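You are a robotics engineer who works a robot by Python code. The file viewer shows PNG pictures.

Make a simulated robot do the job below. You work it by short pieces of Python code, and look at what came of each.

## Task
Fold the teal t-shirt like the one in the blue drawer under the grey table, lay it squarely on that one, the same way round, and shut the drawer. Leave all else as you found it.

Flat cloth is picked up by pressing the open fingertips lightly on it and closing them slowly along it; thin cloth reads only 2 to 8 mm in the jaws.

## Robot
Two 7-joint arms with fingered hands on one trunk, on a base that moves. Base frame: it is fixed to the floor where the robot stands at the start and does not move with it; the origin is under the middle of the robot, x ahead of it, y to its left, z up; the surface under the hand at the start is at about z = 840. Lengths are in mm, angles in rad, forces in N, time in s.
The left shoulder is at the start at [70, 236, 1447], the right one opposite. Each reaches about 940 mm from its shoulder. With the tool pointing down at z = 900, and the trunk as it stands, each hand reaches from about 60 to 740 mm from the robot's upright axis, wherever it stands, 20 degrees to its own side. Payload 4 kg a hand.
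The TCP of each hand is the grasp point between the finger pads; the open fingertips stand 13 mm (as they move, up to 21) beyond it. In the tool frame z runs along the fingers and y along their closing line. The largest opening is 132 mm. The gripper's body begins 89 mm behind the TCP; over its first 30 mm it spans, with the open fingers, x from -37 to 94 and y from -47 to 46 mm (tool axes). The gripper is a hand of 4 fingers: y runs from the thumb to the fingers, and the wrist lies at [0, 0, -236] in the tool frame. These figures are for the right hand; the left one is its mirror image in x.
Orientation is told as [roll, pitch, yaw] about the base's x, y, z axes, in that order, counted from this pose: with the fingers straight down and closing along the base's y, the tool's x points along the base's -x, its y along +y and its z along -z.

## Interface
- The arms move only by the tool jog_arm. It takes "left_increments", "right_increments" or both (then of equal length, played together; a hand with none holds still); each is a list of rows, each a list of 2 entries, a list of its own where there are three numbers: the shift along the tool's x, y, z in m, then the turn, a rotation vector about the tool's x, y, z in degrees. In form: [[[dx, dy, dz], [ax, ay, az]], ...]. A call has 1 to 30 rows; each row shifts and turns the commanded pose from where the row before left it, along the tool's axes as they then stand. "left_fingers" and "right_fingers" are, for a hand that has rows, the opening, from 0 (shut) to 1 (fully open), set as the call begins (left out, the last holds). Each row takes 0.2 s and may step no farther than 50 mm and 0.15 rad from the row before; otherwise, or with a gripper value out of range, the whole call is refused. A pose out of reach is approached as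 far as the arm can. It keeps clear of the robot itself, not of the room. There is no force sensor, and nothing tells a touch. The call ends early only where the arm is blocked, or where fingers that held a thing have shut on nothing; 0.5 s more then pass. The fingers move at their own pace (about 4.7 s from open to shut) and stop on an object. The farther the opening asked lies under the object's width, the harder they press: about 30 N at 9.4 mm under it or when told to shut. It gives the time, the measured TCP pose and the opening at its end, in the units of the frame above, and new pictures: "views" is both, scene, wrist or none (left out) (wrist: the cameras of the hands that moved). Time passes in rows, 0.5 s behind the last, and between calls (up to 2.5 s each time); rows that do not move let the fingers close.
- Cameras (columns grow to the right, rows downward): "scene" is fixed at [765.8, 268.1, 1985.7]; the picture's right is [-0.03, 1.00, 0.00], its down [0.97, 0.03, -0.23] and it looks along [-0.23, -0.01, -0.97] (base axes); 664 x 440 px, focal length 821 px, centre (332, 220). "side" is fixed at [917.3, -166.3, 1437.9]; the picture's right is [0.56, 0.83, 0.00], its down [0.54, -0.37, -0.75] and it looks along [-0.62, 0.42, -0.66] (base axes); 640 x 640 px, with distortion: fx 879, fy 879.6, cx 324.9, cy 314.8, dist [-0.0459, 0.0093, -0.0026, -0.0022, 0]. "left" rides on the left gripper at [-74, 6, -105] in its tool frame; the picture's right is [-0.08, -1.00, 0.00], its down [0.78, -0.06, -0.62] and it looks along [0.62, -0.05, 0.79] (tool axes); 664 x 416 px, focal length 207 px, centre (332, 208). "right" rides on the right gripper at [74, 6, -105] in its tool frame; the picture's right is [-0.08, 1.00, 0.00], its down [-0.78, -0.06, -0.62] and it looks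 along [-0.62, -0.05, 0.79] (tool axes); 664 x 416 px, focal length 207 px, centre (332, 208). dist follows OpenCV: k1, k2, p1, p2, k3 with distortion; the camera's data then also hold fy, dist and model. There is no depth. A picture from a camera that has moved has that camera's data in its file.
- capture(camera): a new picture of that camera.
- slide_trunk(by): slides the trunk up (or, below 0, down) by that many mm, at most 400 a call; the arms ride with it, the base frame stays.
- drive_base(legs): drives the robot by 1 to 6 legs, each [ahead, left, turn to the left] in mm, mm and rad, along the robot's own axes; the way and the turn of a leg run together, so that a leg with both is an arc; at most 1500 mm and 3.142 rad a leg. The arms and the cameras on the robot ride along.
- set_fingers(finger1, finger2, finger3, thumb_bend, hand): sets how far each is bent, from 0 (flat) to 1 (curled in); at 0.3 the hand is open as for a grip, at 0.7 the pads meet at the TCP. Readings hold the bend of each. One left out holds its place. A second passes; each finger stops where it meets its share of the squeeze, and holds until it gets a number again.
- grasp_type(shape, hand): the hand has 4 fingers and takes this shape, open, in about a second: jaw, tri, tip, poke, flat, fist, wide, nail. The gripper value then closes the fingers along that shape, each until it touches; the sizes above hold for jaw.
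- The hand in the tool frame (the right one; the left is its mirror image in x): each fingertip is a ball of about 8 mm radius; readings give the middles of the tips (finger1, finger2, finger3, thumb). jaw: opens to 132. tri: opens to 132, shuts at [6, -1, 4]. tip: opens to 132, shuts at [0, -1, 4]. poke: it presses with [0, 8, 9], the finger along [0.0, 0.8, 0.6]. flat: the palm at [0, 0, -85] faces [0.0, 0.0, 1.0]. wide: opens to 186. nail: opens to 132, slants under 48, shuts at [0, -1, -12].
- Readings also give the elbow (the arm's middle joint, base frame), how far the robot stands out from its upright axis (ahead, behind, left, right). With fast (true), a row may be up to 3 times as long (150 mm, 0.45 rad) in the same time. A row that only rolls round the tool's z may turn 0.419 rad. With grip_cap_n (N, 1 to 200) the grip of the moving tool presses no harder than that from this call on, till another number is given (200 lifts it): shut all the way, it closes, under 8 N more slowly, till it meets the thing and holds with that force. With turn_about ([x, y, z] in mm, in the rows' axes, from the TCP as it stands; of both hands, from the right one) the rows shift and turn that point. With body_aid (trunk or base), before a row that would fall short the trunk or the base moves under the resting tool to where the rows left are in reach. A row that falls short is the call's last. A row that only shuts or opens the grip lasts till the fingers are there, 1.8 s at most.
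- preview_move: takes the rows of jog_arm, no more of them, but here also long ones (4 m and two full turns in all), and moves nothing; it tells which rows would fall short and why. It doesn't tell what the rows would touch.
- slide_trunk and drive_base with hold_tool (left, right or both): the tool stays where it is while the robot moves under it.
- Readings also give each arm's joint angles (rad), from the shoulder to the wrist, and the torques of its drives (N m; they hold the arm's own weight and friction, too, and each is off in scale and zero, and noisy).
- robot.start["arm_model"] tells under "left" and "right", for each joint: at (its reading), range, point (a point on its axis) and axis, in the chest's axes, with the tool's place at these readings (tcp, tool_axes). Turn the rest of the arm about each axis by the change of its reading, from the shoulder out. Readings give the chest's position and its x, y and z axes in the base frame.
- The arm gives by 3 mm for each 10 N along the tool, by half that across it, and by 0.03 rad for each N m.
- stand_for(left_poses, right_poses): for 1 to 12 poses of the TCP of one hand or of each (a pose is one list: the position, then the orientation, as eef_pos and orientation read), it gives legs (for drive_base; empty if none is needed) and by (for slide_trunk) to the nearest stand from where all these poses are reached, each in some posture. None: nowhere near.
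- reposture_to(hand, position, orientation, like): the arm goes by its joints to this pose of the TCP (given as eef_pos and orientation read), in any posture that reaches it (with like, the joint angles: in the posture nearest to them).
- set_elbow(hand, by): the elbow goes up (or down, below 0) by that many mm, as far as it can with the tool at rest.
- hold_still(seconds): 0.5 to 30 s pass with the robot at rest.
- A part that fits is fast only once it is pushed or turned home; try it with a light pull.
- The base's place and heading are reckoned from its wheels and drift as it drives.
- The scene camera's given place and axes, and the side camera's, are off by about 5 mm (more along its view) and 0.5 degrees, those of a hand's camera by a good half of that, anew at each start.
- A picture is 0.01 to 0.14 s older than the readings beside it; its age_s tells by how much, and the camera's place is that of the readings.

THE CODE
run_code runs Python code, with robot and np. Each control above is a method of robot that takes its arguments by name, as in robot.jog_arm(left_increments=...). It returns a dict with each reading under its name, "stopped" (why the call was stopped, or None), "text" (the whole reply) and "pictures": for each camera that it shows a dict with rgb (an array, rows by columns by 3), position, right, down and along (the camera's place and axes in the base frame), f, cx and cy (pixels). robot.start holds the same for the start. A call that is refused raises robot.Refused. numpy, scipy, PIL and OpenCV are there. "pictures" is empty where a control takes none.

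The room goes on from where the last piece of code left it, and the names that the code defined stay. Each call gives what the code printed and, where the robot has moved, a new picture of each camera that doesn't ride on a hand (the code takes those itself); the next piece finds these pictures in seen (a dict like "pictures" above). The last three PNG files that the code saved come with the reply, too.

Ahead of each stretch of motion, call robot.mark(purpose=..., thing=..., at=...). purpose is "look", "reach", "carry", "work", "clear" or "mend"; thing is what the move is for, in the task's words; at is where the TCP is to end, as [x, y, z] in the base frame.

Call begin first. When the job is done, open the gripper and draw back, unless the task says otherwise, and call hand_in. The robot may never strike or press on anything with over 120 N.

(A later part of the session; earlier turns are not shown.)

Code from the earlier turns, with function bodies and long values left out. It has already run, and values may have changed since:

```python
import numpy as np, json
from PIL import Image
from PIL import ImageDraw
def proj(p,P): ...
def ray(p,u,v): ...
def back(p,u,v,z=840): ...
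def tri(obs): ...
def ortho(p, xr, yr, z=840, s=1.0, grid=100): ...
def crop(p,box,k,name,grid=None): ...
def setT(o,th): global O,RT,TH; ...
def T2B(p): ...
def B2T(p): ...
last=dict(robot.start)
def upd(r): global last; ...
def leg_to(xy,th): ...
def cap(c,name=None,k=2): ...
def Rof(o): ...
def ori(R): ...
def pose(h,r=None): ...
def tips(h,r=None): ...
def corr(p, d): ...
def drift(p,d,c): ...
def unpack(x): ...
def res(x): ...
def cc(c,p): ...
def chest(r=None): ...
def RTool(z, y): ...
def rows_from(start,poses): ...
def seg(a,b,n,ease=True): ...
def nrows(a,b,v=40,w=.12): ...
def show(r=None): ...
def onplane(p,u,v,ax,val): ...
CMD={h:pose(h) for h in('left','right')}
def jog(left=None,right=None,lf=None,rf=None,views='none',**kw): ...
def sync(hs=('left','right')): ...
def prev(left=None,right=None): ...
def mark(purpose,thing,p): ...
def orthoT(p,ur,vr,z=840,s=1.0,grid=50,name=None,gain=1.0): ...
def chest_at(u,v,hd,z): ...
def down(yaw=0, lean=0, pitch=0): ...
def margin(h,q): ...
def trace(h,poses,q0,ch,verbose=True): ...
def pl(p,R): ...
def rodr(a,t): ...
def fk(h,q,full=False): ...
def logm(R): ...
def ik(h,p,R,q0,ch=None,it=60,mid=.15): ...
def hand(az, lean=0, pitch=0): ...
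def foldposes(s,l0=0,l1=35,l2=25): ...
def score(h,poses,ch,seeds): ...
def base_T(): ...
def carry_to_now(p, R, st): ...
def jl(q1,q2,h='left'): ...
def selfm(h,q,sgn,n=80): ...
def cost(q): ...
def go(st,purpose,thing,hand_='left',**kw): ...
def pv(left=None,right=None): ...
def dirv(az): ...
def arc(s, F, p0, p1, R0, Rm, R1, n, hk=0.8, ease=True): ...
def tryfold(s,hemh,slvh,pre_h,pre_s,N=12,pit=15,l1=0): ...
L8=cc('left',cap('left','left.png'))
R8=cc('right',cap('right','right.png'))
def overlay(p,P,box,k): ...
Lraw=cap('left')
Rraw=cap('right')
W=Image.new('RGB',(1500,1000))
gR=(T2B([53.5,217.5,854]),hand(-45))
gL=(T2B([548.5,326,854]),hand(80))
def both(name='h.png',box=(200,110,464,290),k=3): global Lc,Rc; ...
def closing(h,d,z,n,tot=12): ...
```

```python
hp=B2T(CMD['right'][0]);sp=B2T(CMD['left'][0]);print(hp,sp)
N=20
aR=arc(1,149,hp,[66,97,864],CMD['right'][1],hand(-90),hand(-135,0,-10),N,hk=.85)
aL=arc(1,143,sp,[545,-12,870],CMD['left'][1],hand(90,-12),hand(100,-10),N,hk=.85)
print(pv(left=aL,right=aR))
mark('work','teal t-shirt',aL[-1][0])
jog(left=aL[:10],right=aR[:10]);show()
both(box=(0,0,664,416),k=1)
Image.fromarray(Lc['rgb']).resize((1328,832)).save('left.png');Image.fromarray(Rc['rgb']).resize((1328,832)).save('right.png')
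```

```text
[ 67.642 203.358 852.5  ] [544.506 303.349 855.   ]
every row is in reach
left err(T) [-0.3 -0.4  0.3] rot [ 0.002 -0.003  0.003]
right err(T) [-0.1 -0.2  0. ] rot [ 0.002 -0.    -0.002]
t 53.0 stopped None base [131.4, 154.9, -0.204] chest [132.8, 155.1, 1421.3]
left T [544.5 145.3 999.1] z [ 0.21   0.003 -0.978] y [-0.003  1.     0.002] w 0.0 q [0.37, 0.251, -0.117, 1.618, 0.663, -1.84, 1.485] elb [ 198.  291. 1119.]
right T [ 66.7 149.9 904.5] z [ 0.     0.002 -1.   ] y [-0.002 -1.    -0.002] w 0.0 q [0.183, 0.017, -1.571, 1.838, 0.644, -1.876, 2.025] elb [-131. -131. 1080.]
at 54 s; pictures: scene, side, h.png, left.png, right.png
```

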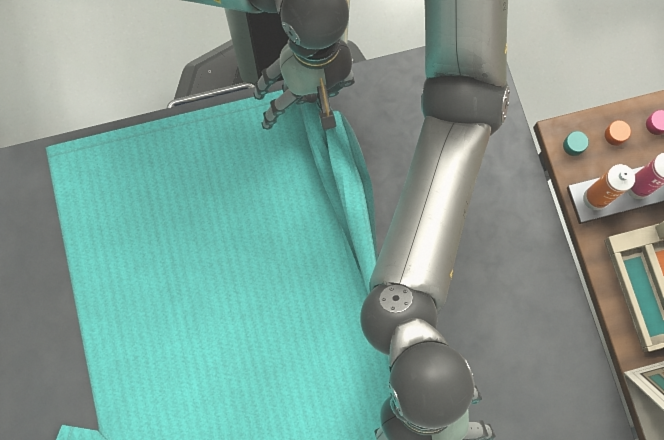

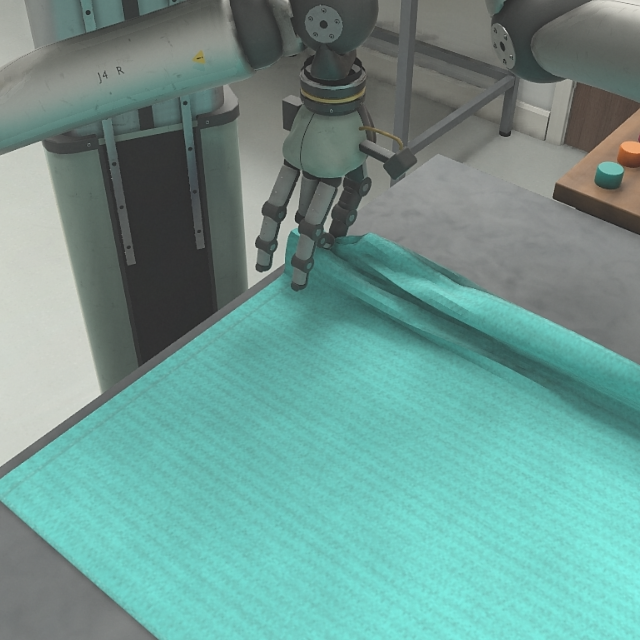

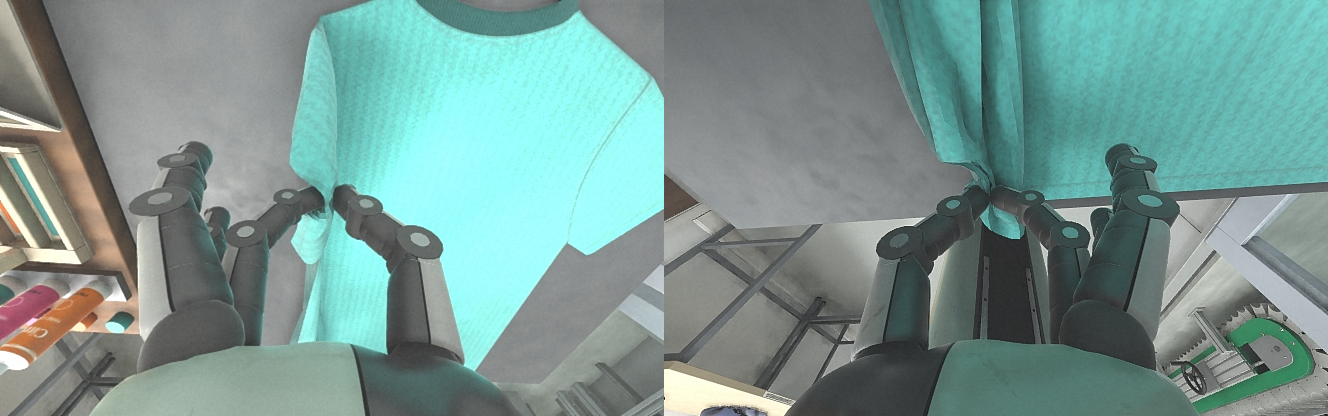

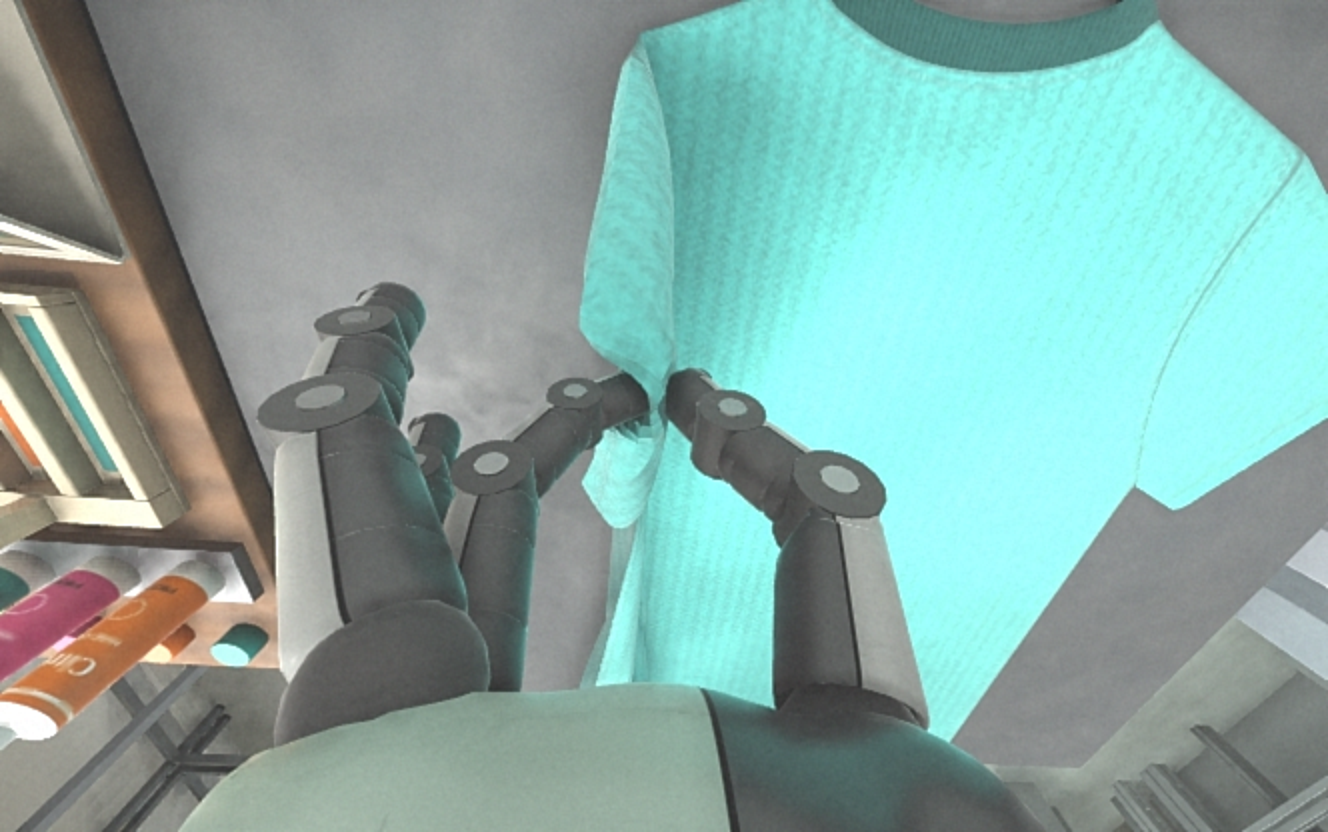

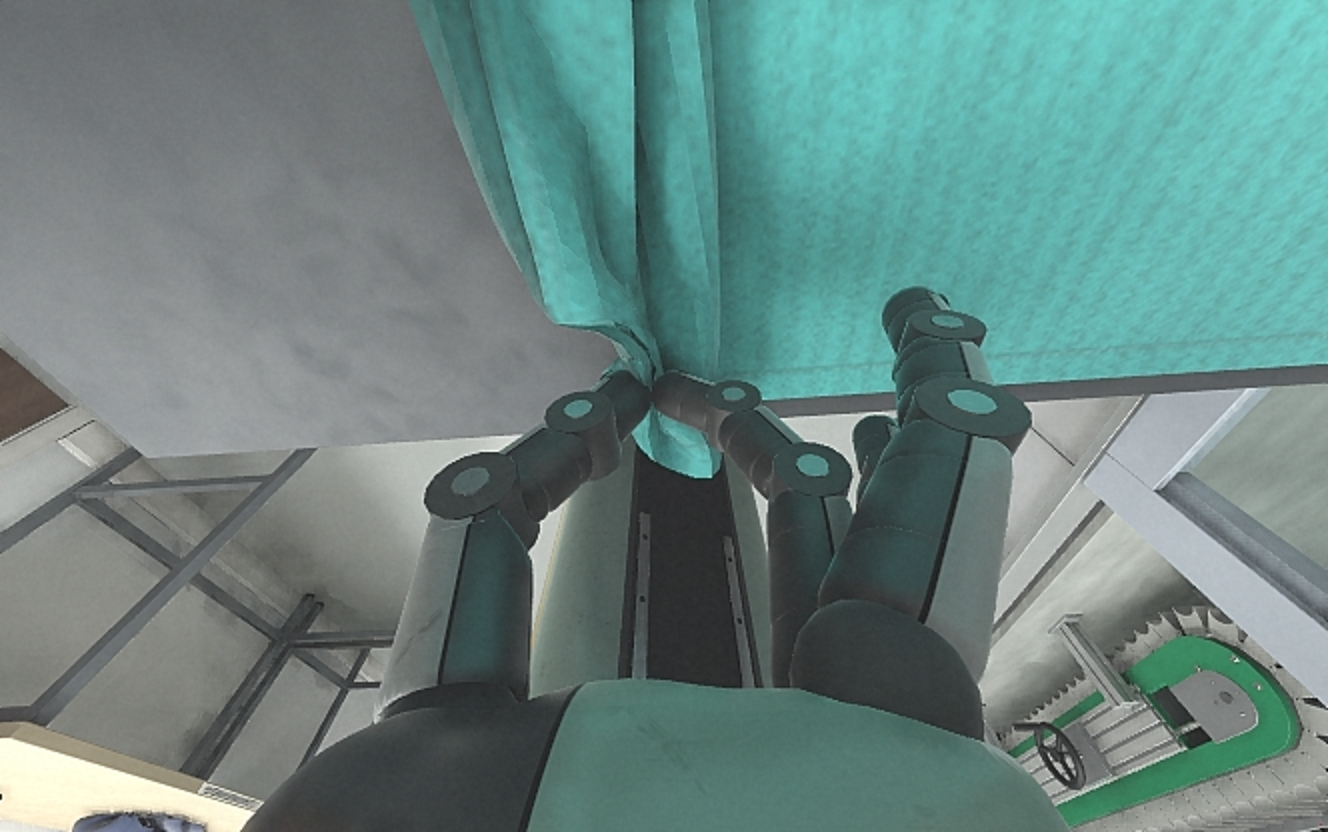

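```python
crop(seen['side'],(260,190,640,460),4,'b.png')
jog(left=aL[10:],right=aR[10:]);show()
def look(z=845):
    global Lc,Rc,Sc_,Dc
    Lc=cc('left',cap('left'));Rc=cc('right',cap('right'));Sc_=cc('scene',cap('scene'));Dc=cc('side',cap('side'))
    W=Image.new('RGB',(1992,624))
    W.paste(Image.fromarray(Lc['rgb']).resize((996,624),Image.LANCZOS),(0,0));W.paste(Image.fromarray(Rc['rgb']).resize((996,624),Image.LANCZOS),(996,0));W.save('h.png')
    W=Image.new('RGB',(1800,800))
    for i,p in enumerate((Sc_,Lc,Rc)):W.paste(orthoT(p,(-40,760),(-300,300),z=z,s=1),(600*i,0))
    W.save('o.png')
look()
```

```text
left err(T) [-0.2 -1.2  0.4] rot [0.002 0.001 0.002]
right err(T) [-0.1 -0.9  0.8] rot [-0.006  0.     0.001]
t 57.1 stopped None base [131.4, 154.9, -0.204] chest [132.6, 154.6, 1421.3]
left T [544.8 -13.2 870.4] z [ 0.17   0.032 -0.985] y [-0.175  0.984  0.002] w 0.0 q [0.6, -0.082, -0.147, 0.915, 0.602, -1.365, 1.813] elb [ 204.  157. 1154.]
right T [ 65.9  96.1 864.8] z [ 0.122  0.117 -0.986] y [-0.696 -0.698 -0.169] w 0.0 q [0.002, 0.183, -1.429, 1.918, 0.962, -1.567, 2.33] elb [-210. -154. 1074.]
at 57 s; pictures: scene, side, b.png, h.png, o.png
```

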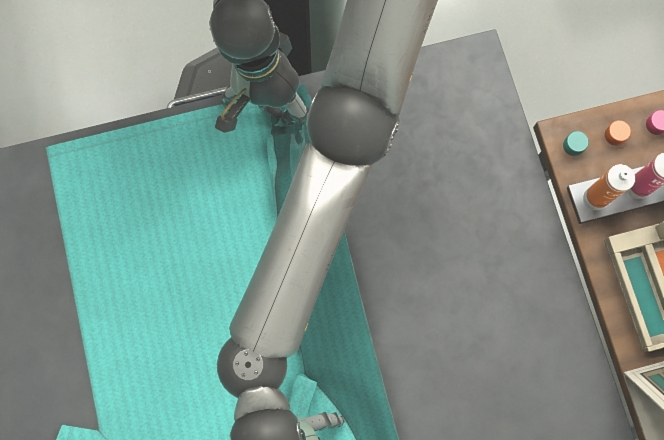

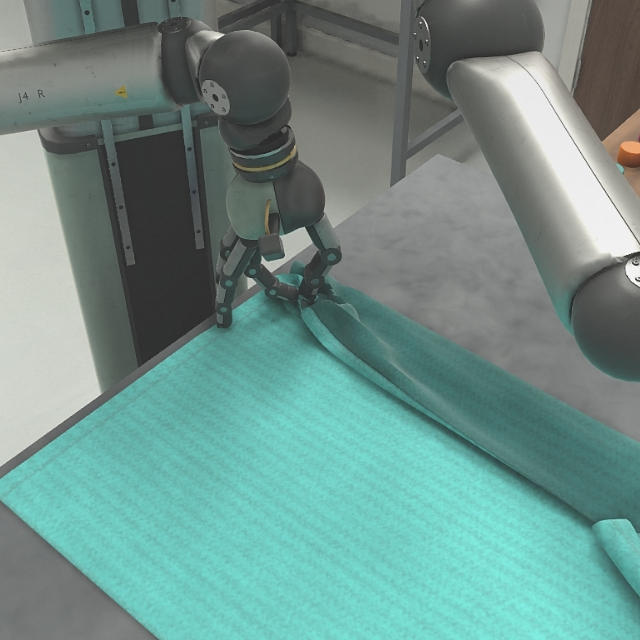

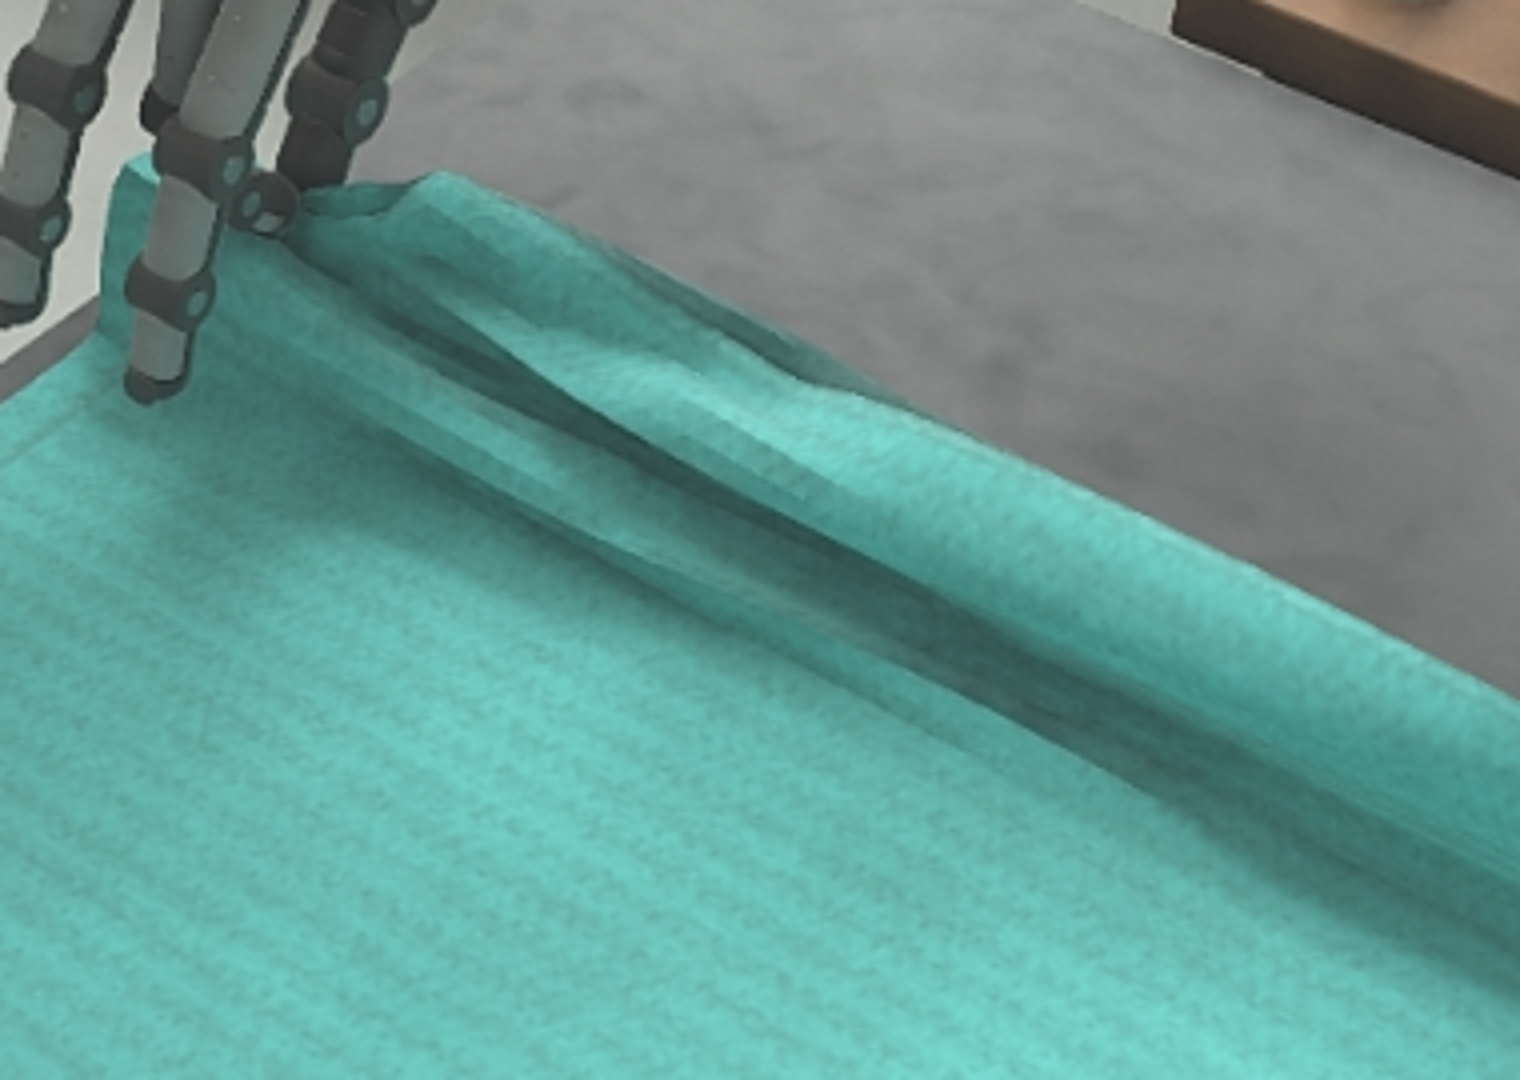

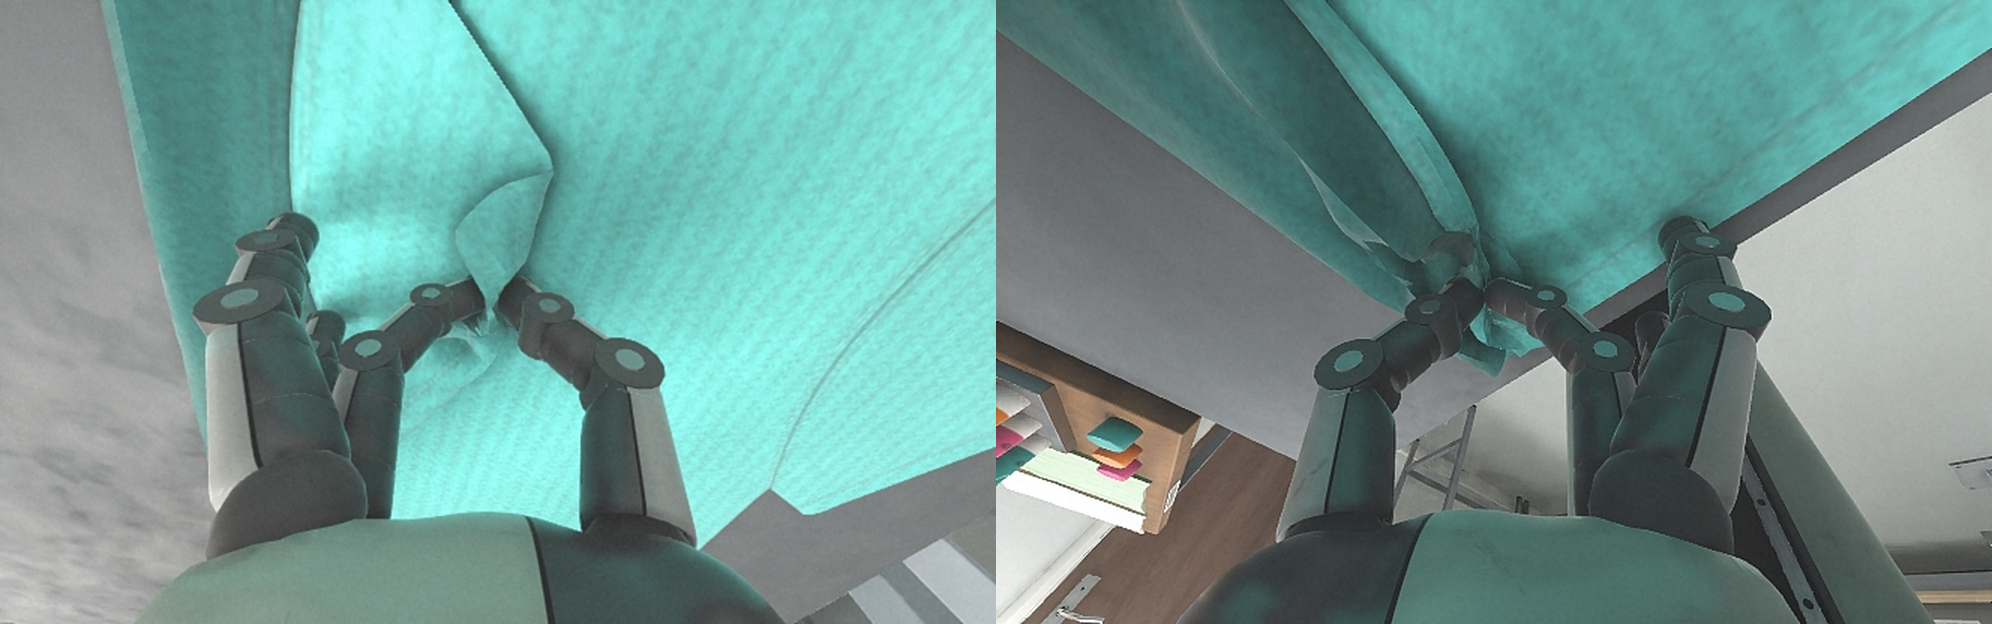

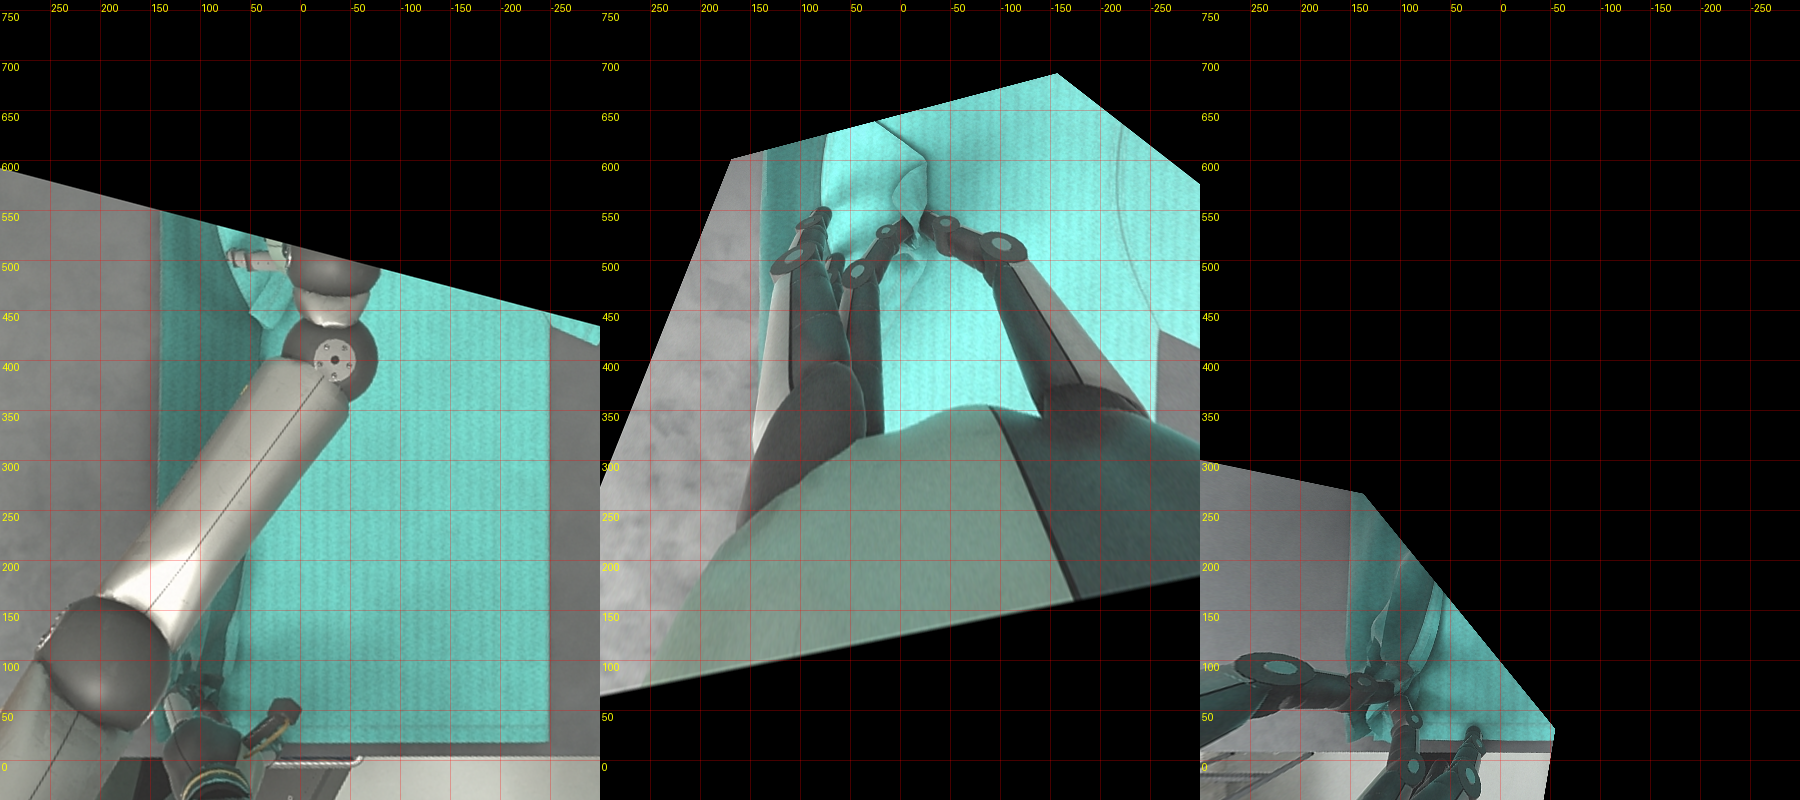

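```python
def shift(h,dT,n,R=None):
    p,R0_=CMD[h];return seg(CMD[h],(p+RT@np.array(dT,float),R0_ if R is None else R),n,False)
pL=shift('left',-20*dirv(100)+[0,0,-3],7);pR=shift('right',20*dirv(-135),7)
print(pv(left=pL+[(pL[-1][0]+RT@[0,-45,0],pL[-1][1])],right=pR+[(pR[-1][0]+RT@(40*dirv(-120)),pR[-1][1])]))
mark('clear','teal t-shirt',pL[-1][0])
jog(left=pL,right=pR,lf=.3,rf=.3);show()
look();crop(Dc,(200,220,640,600),3,'b.png')
```

```text
every row is in reach
left err(T) [-0.1 -0.7  0.3] rot [ 0.002 -0.001  0.003]
right err(T) [-0.8 -0.5 -0.2] rot [-0.002 -0.     0.001]
t 59.7 stopped None base [131.4, 154.9, -0.204] chest [132.6, 154.3, 1421.2]
left T [548.4 -32.4 867.3] z [ 0.172  0.033 -0.985] y [-0.176  0.984  0.002] w 41.2 q [0.656, -0.113, -0.134, 0.806, 0.579, -1.312, 1.847] elb [ 212.  141. 1168.]
right T [ 51.1  82.4 863.8] z [ 0.123  0.12  -0.985] y [-0.696 -0.697 -0.172] w 40.8 q [-0.028, 0.237, -1.419, 1.967, 0.969, -1.548, 2.311] elb [-227. -167. 1077.]
at 60 s; pictures: scene, side, h.png, o.png, b.png
```

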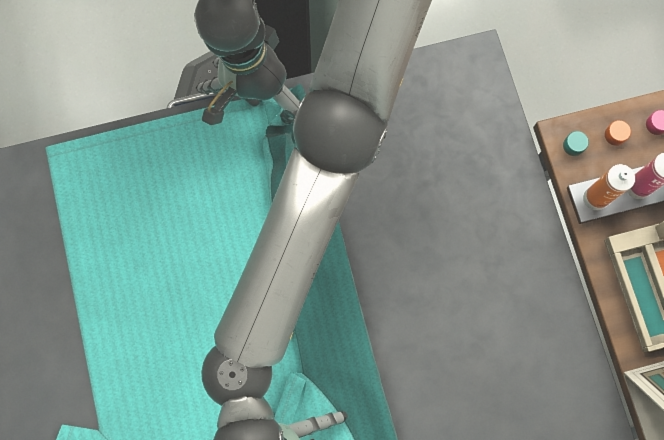

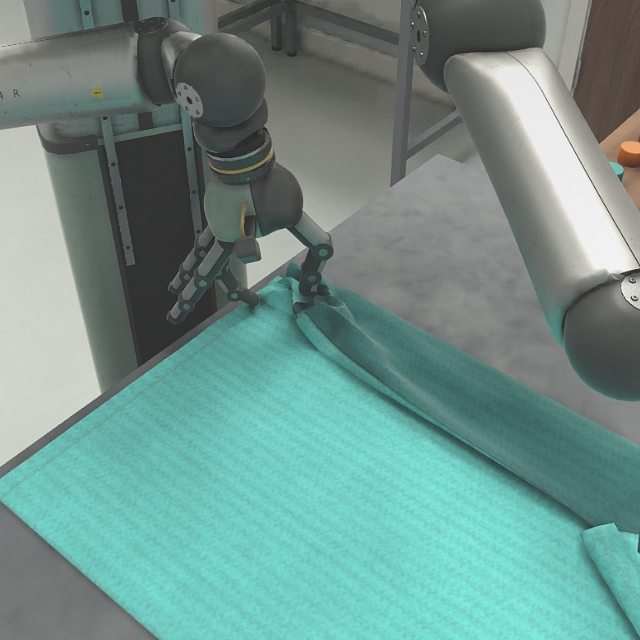

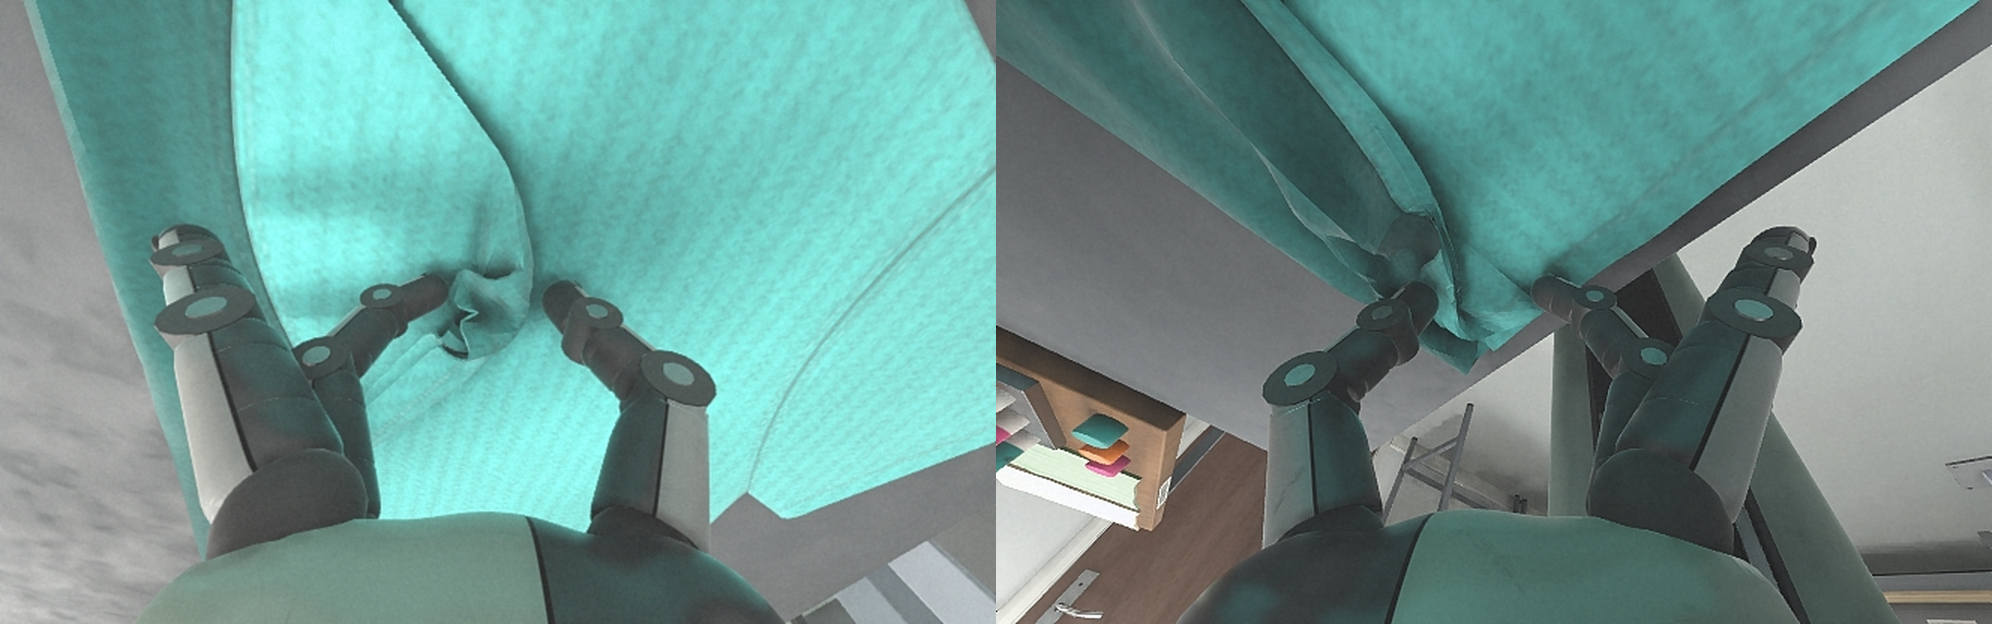

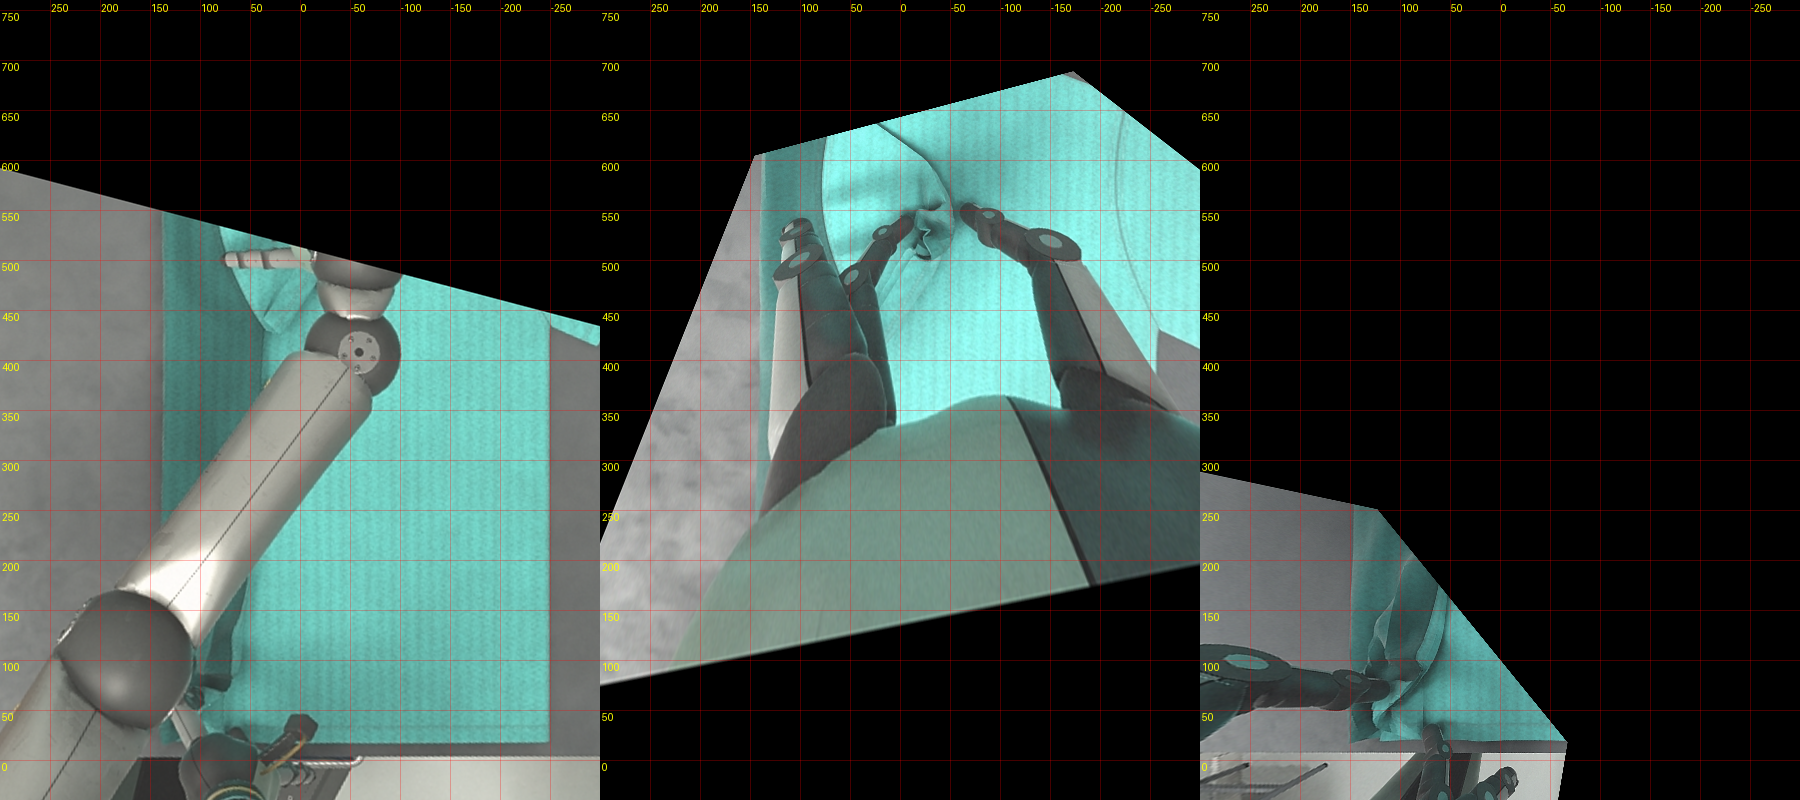

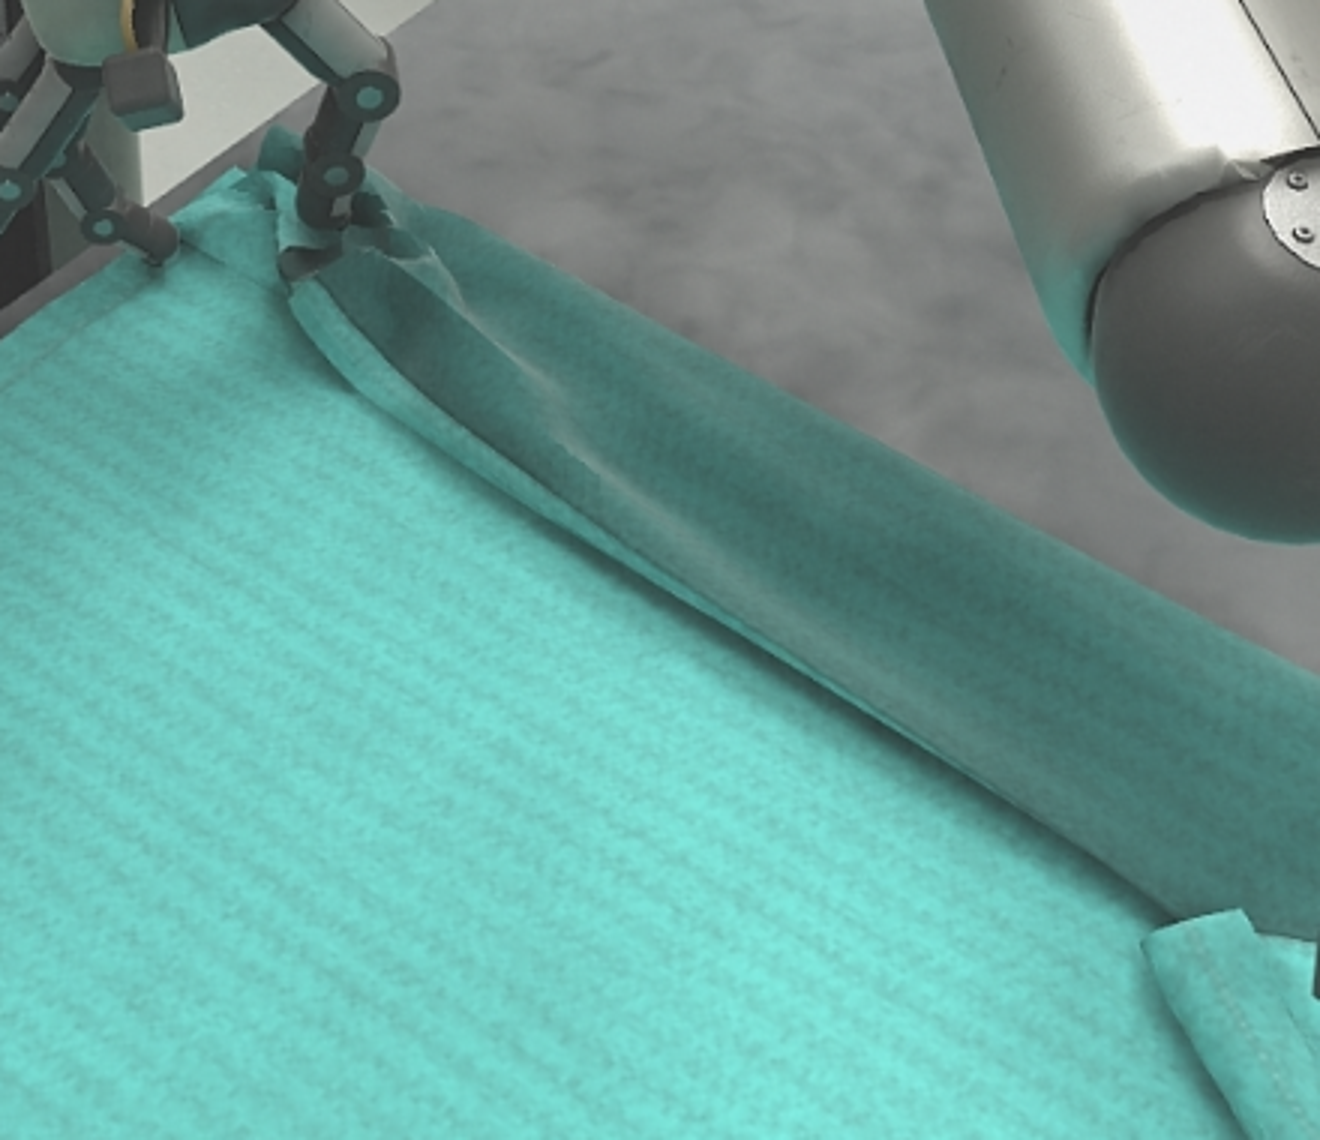

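```python
crop(Rc,(200,90,420,270),6,'a.png');crop(Dc,(230,240,400,380),8,'b.png');crop(Lc,(220,120,420,300),6,'c.png')
print(B2T(tips('left')),B2T(tips('right')))
```

```text
[[550.785  72.608 883.611]
 [544.114  -4.742 862.907]
 [506.138  65.131 874.852]
 [554.434 -62.531 864.715]] [[ -4.734  -6.372 857.553]
 [ 31.7    63.94  854.76 ]
 [-38.067  25.207 857.961]
 [ 72.61  103.957 865.979]]
at 60 s; pictures: a.png, b.png, c.png
```

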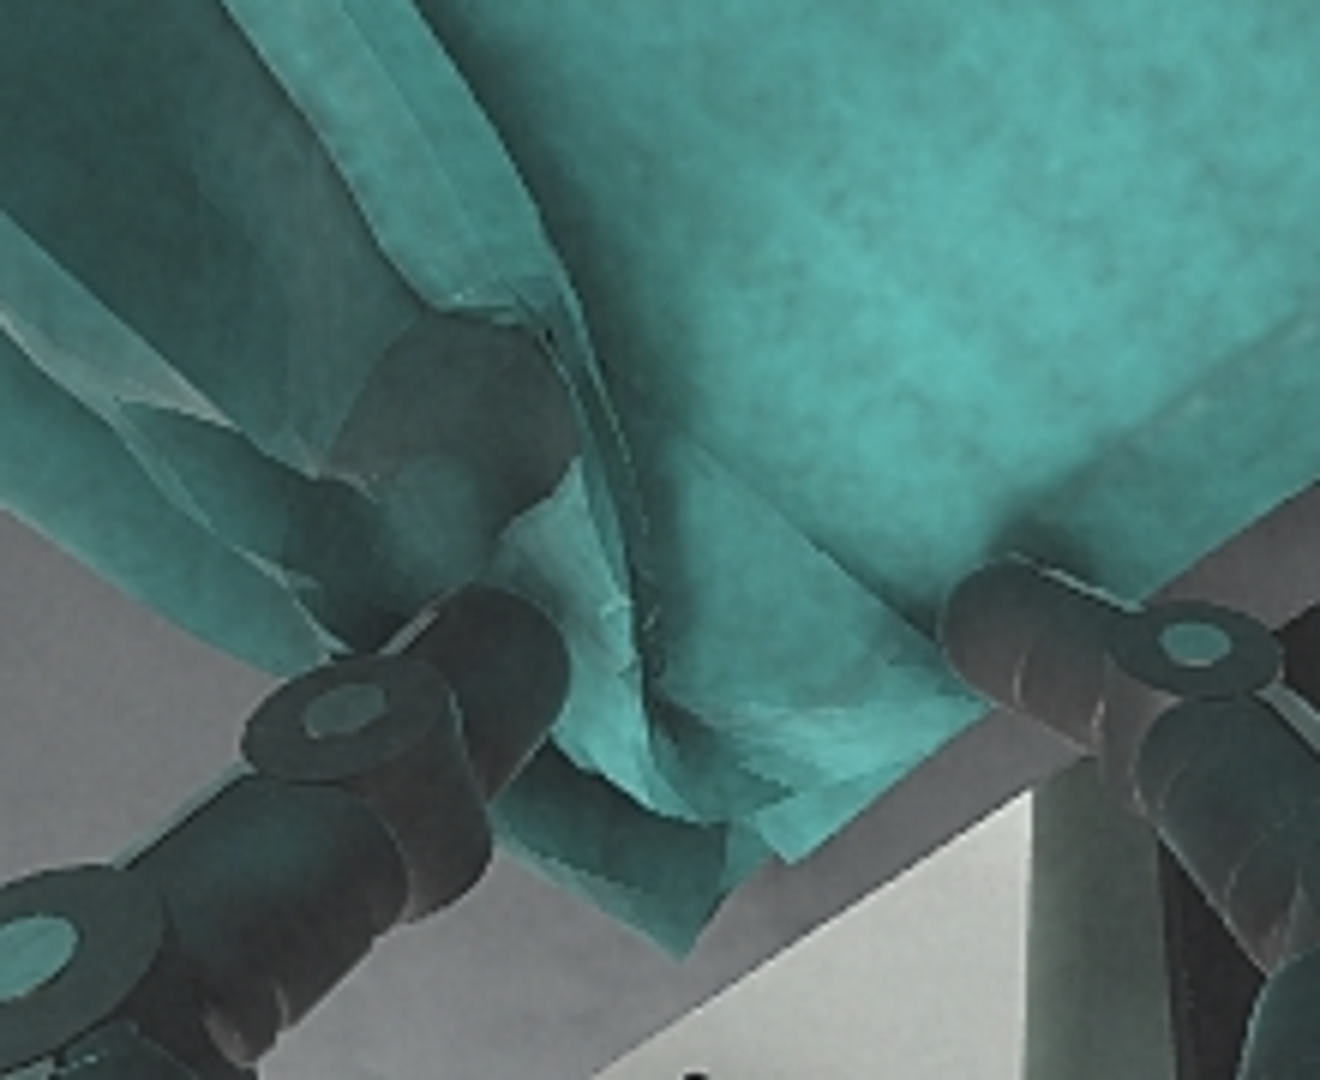

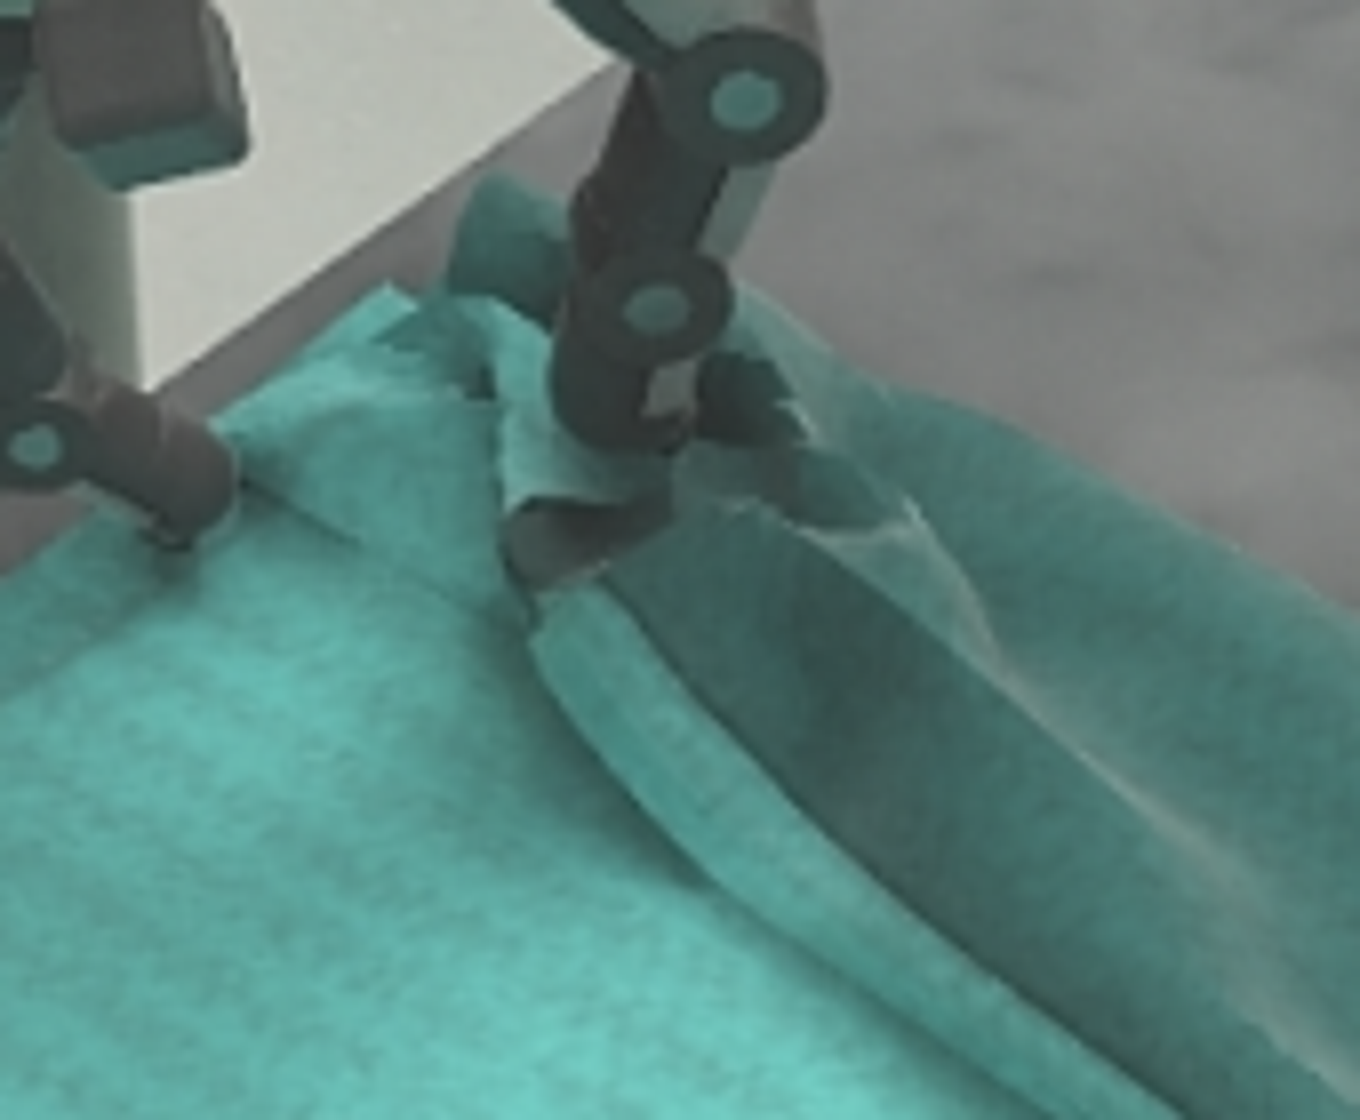

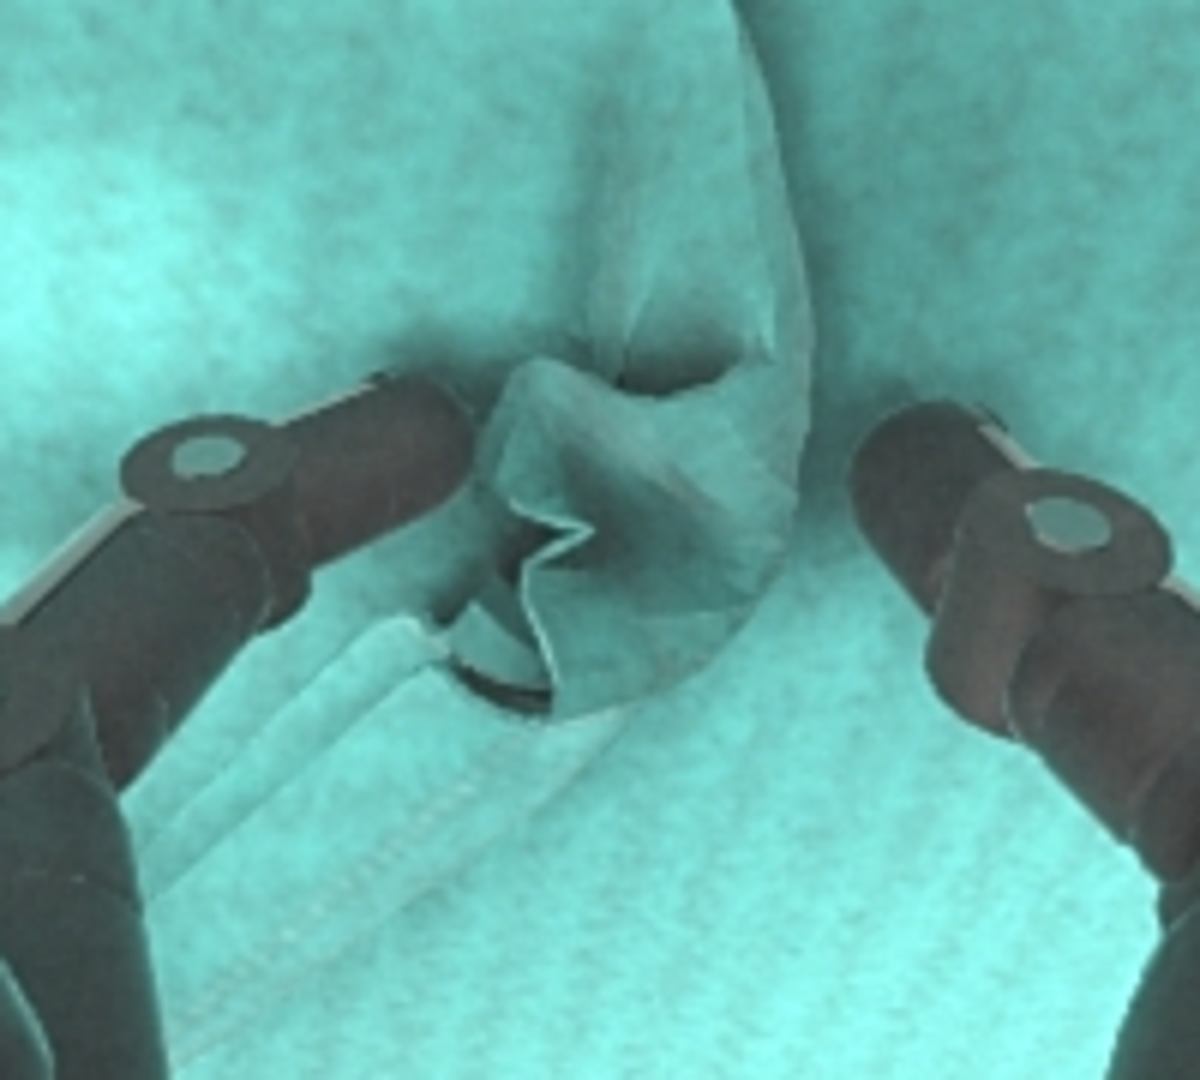

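```python
def tip_pose(h,i,pT,R):
    return (T2B(pT)-R@np.array(last[h+'_fingertips'][i]),R)
def chain(h,ws):
    out=[];a=CMD[h]
    for b,n,ease in ws: out+=seg(a,b,n,ease);a=b
    return out
Rr=hand(-135,0,3);Rl=hand(100,-10)
pR=chain('right',[(tip_pose('right',3,[76,108,858],Rr),3,False),(tip_pose('right',3,[28,52,855],Rr),8,False),(tip_pose('right',3,[20,35,905],Rr),3,True)])
pL=chain('left',[(tip_pose('left',1,[545,-5,859],Rl),3,False),(tip_pose('left',1,[530,-80,857],Rl),8,False),(tip_pose('left',1,[515,-85,915],Rl),3,True)])
t=pv(left=pL,right=pR);print(t)
if 'every row' in t:
    mark('work','teal t-shirt',pL[-1][0])
    jog(left=pL,right=pR);show();look();crop(Dc,(200,220,640,600),3,'b.png')
```

```text
every row is in reach
left err(T) [-0.3 -1.3  0.6] rot [ 0.003 -0.003  0.002]
right err(T) [-1.2 -1.2 -0.8] rot [ 0.002  0.001 -0.   ]
t 63.1 stopped None base [131.4, 154.9, -0.204] chest [133.1, 153.4, 1421.3]
left T [ 518.9 -114.   920. ] z [ 0.174  0.033 -0.984] y [-0.175  0.984  0.002] w 40.8 q [0.77, -0.227, -0.257, 0.728, 0.75, -1.377, 1.84] elb [ 210.   93. 1201.]
right T [ -2.5  12.5 908.9] z [-0.038 -0.035 -0.999] y [-0.706 -0.706  0.052] w 40.0 q [0.314, 0.403, -1.707, 2.185, 0.909, -1.927, 2.67] elb [-164. -265. 1105.]
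at 63 s; pictures: scene, side, h.png, o.png, b.png
```

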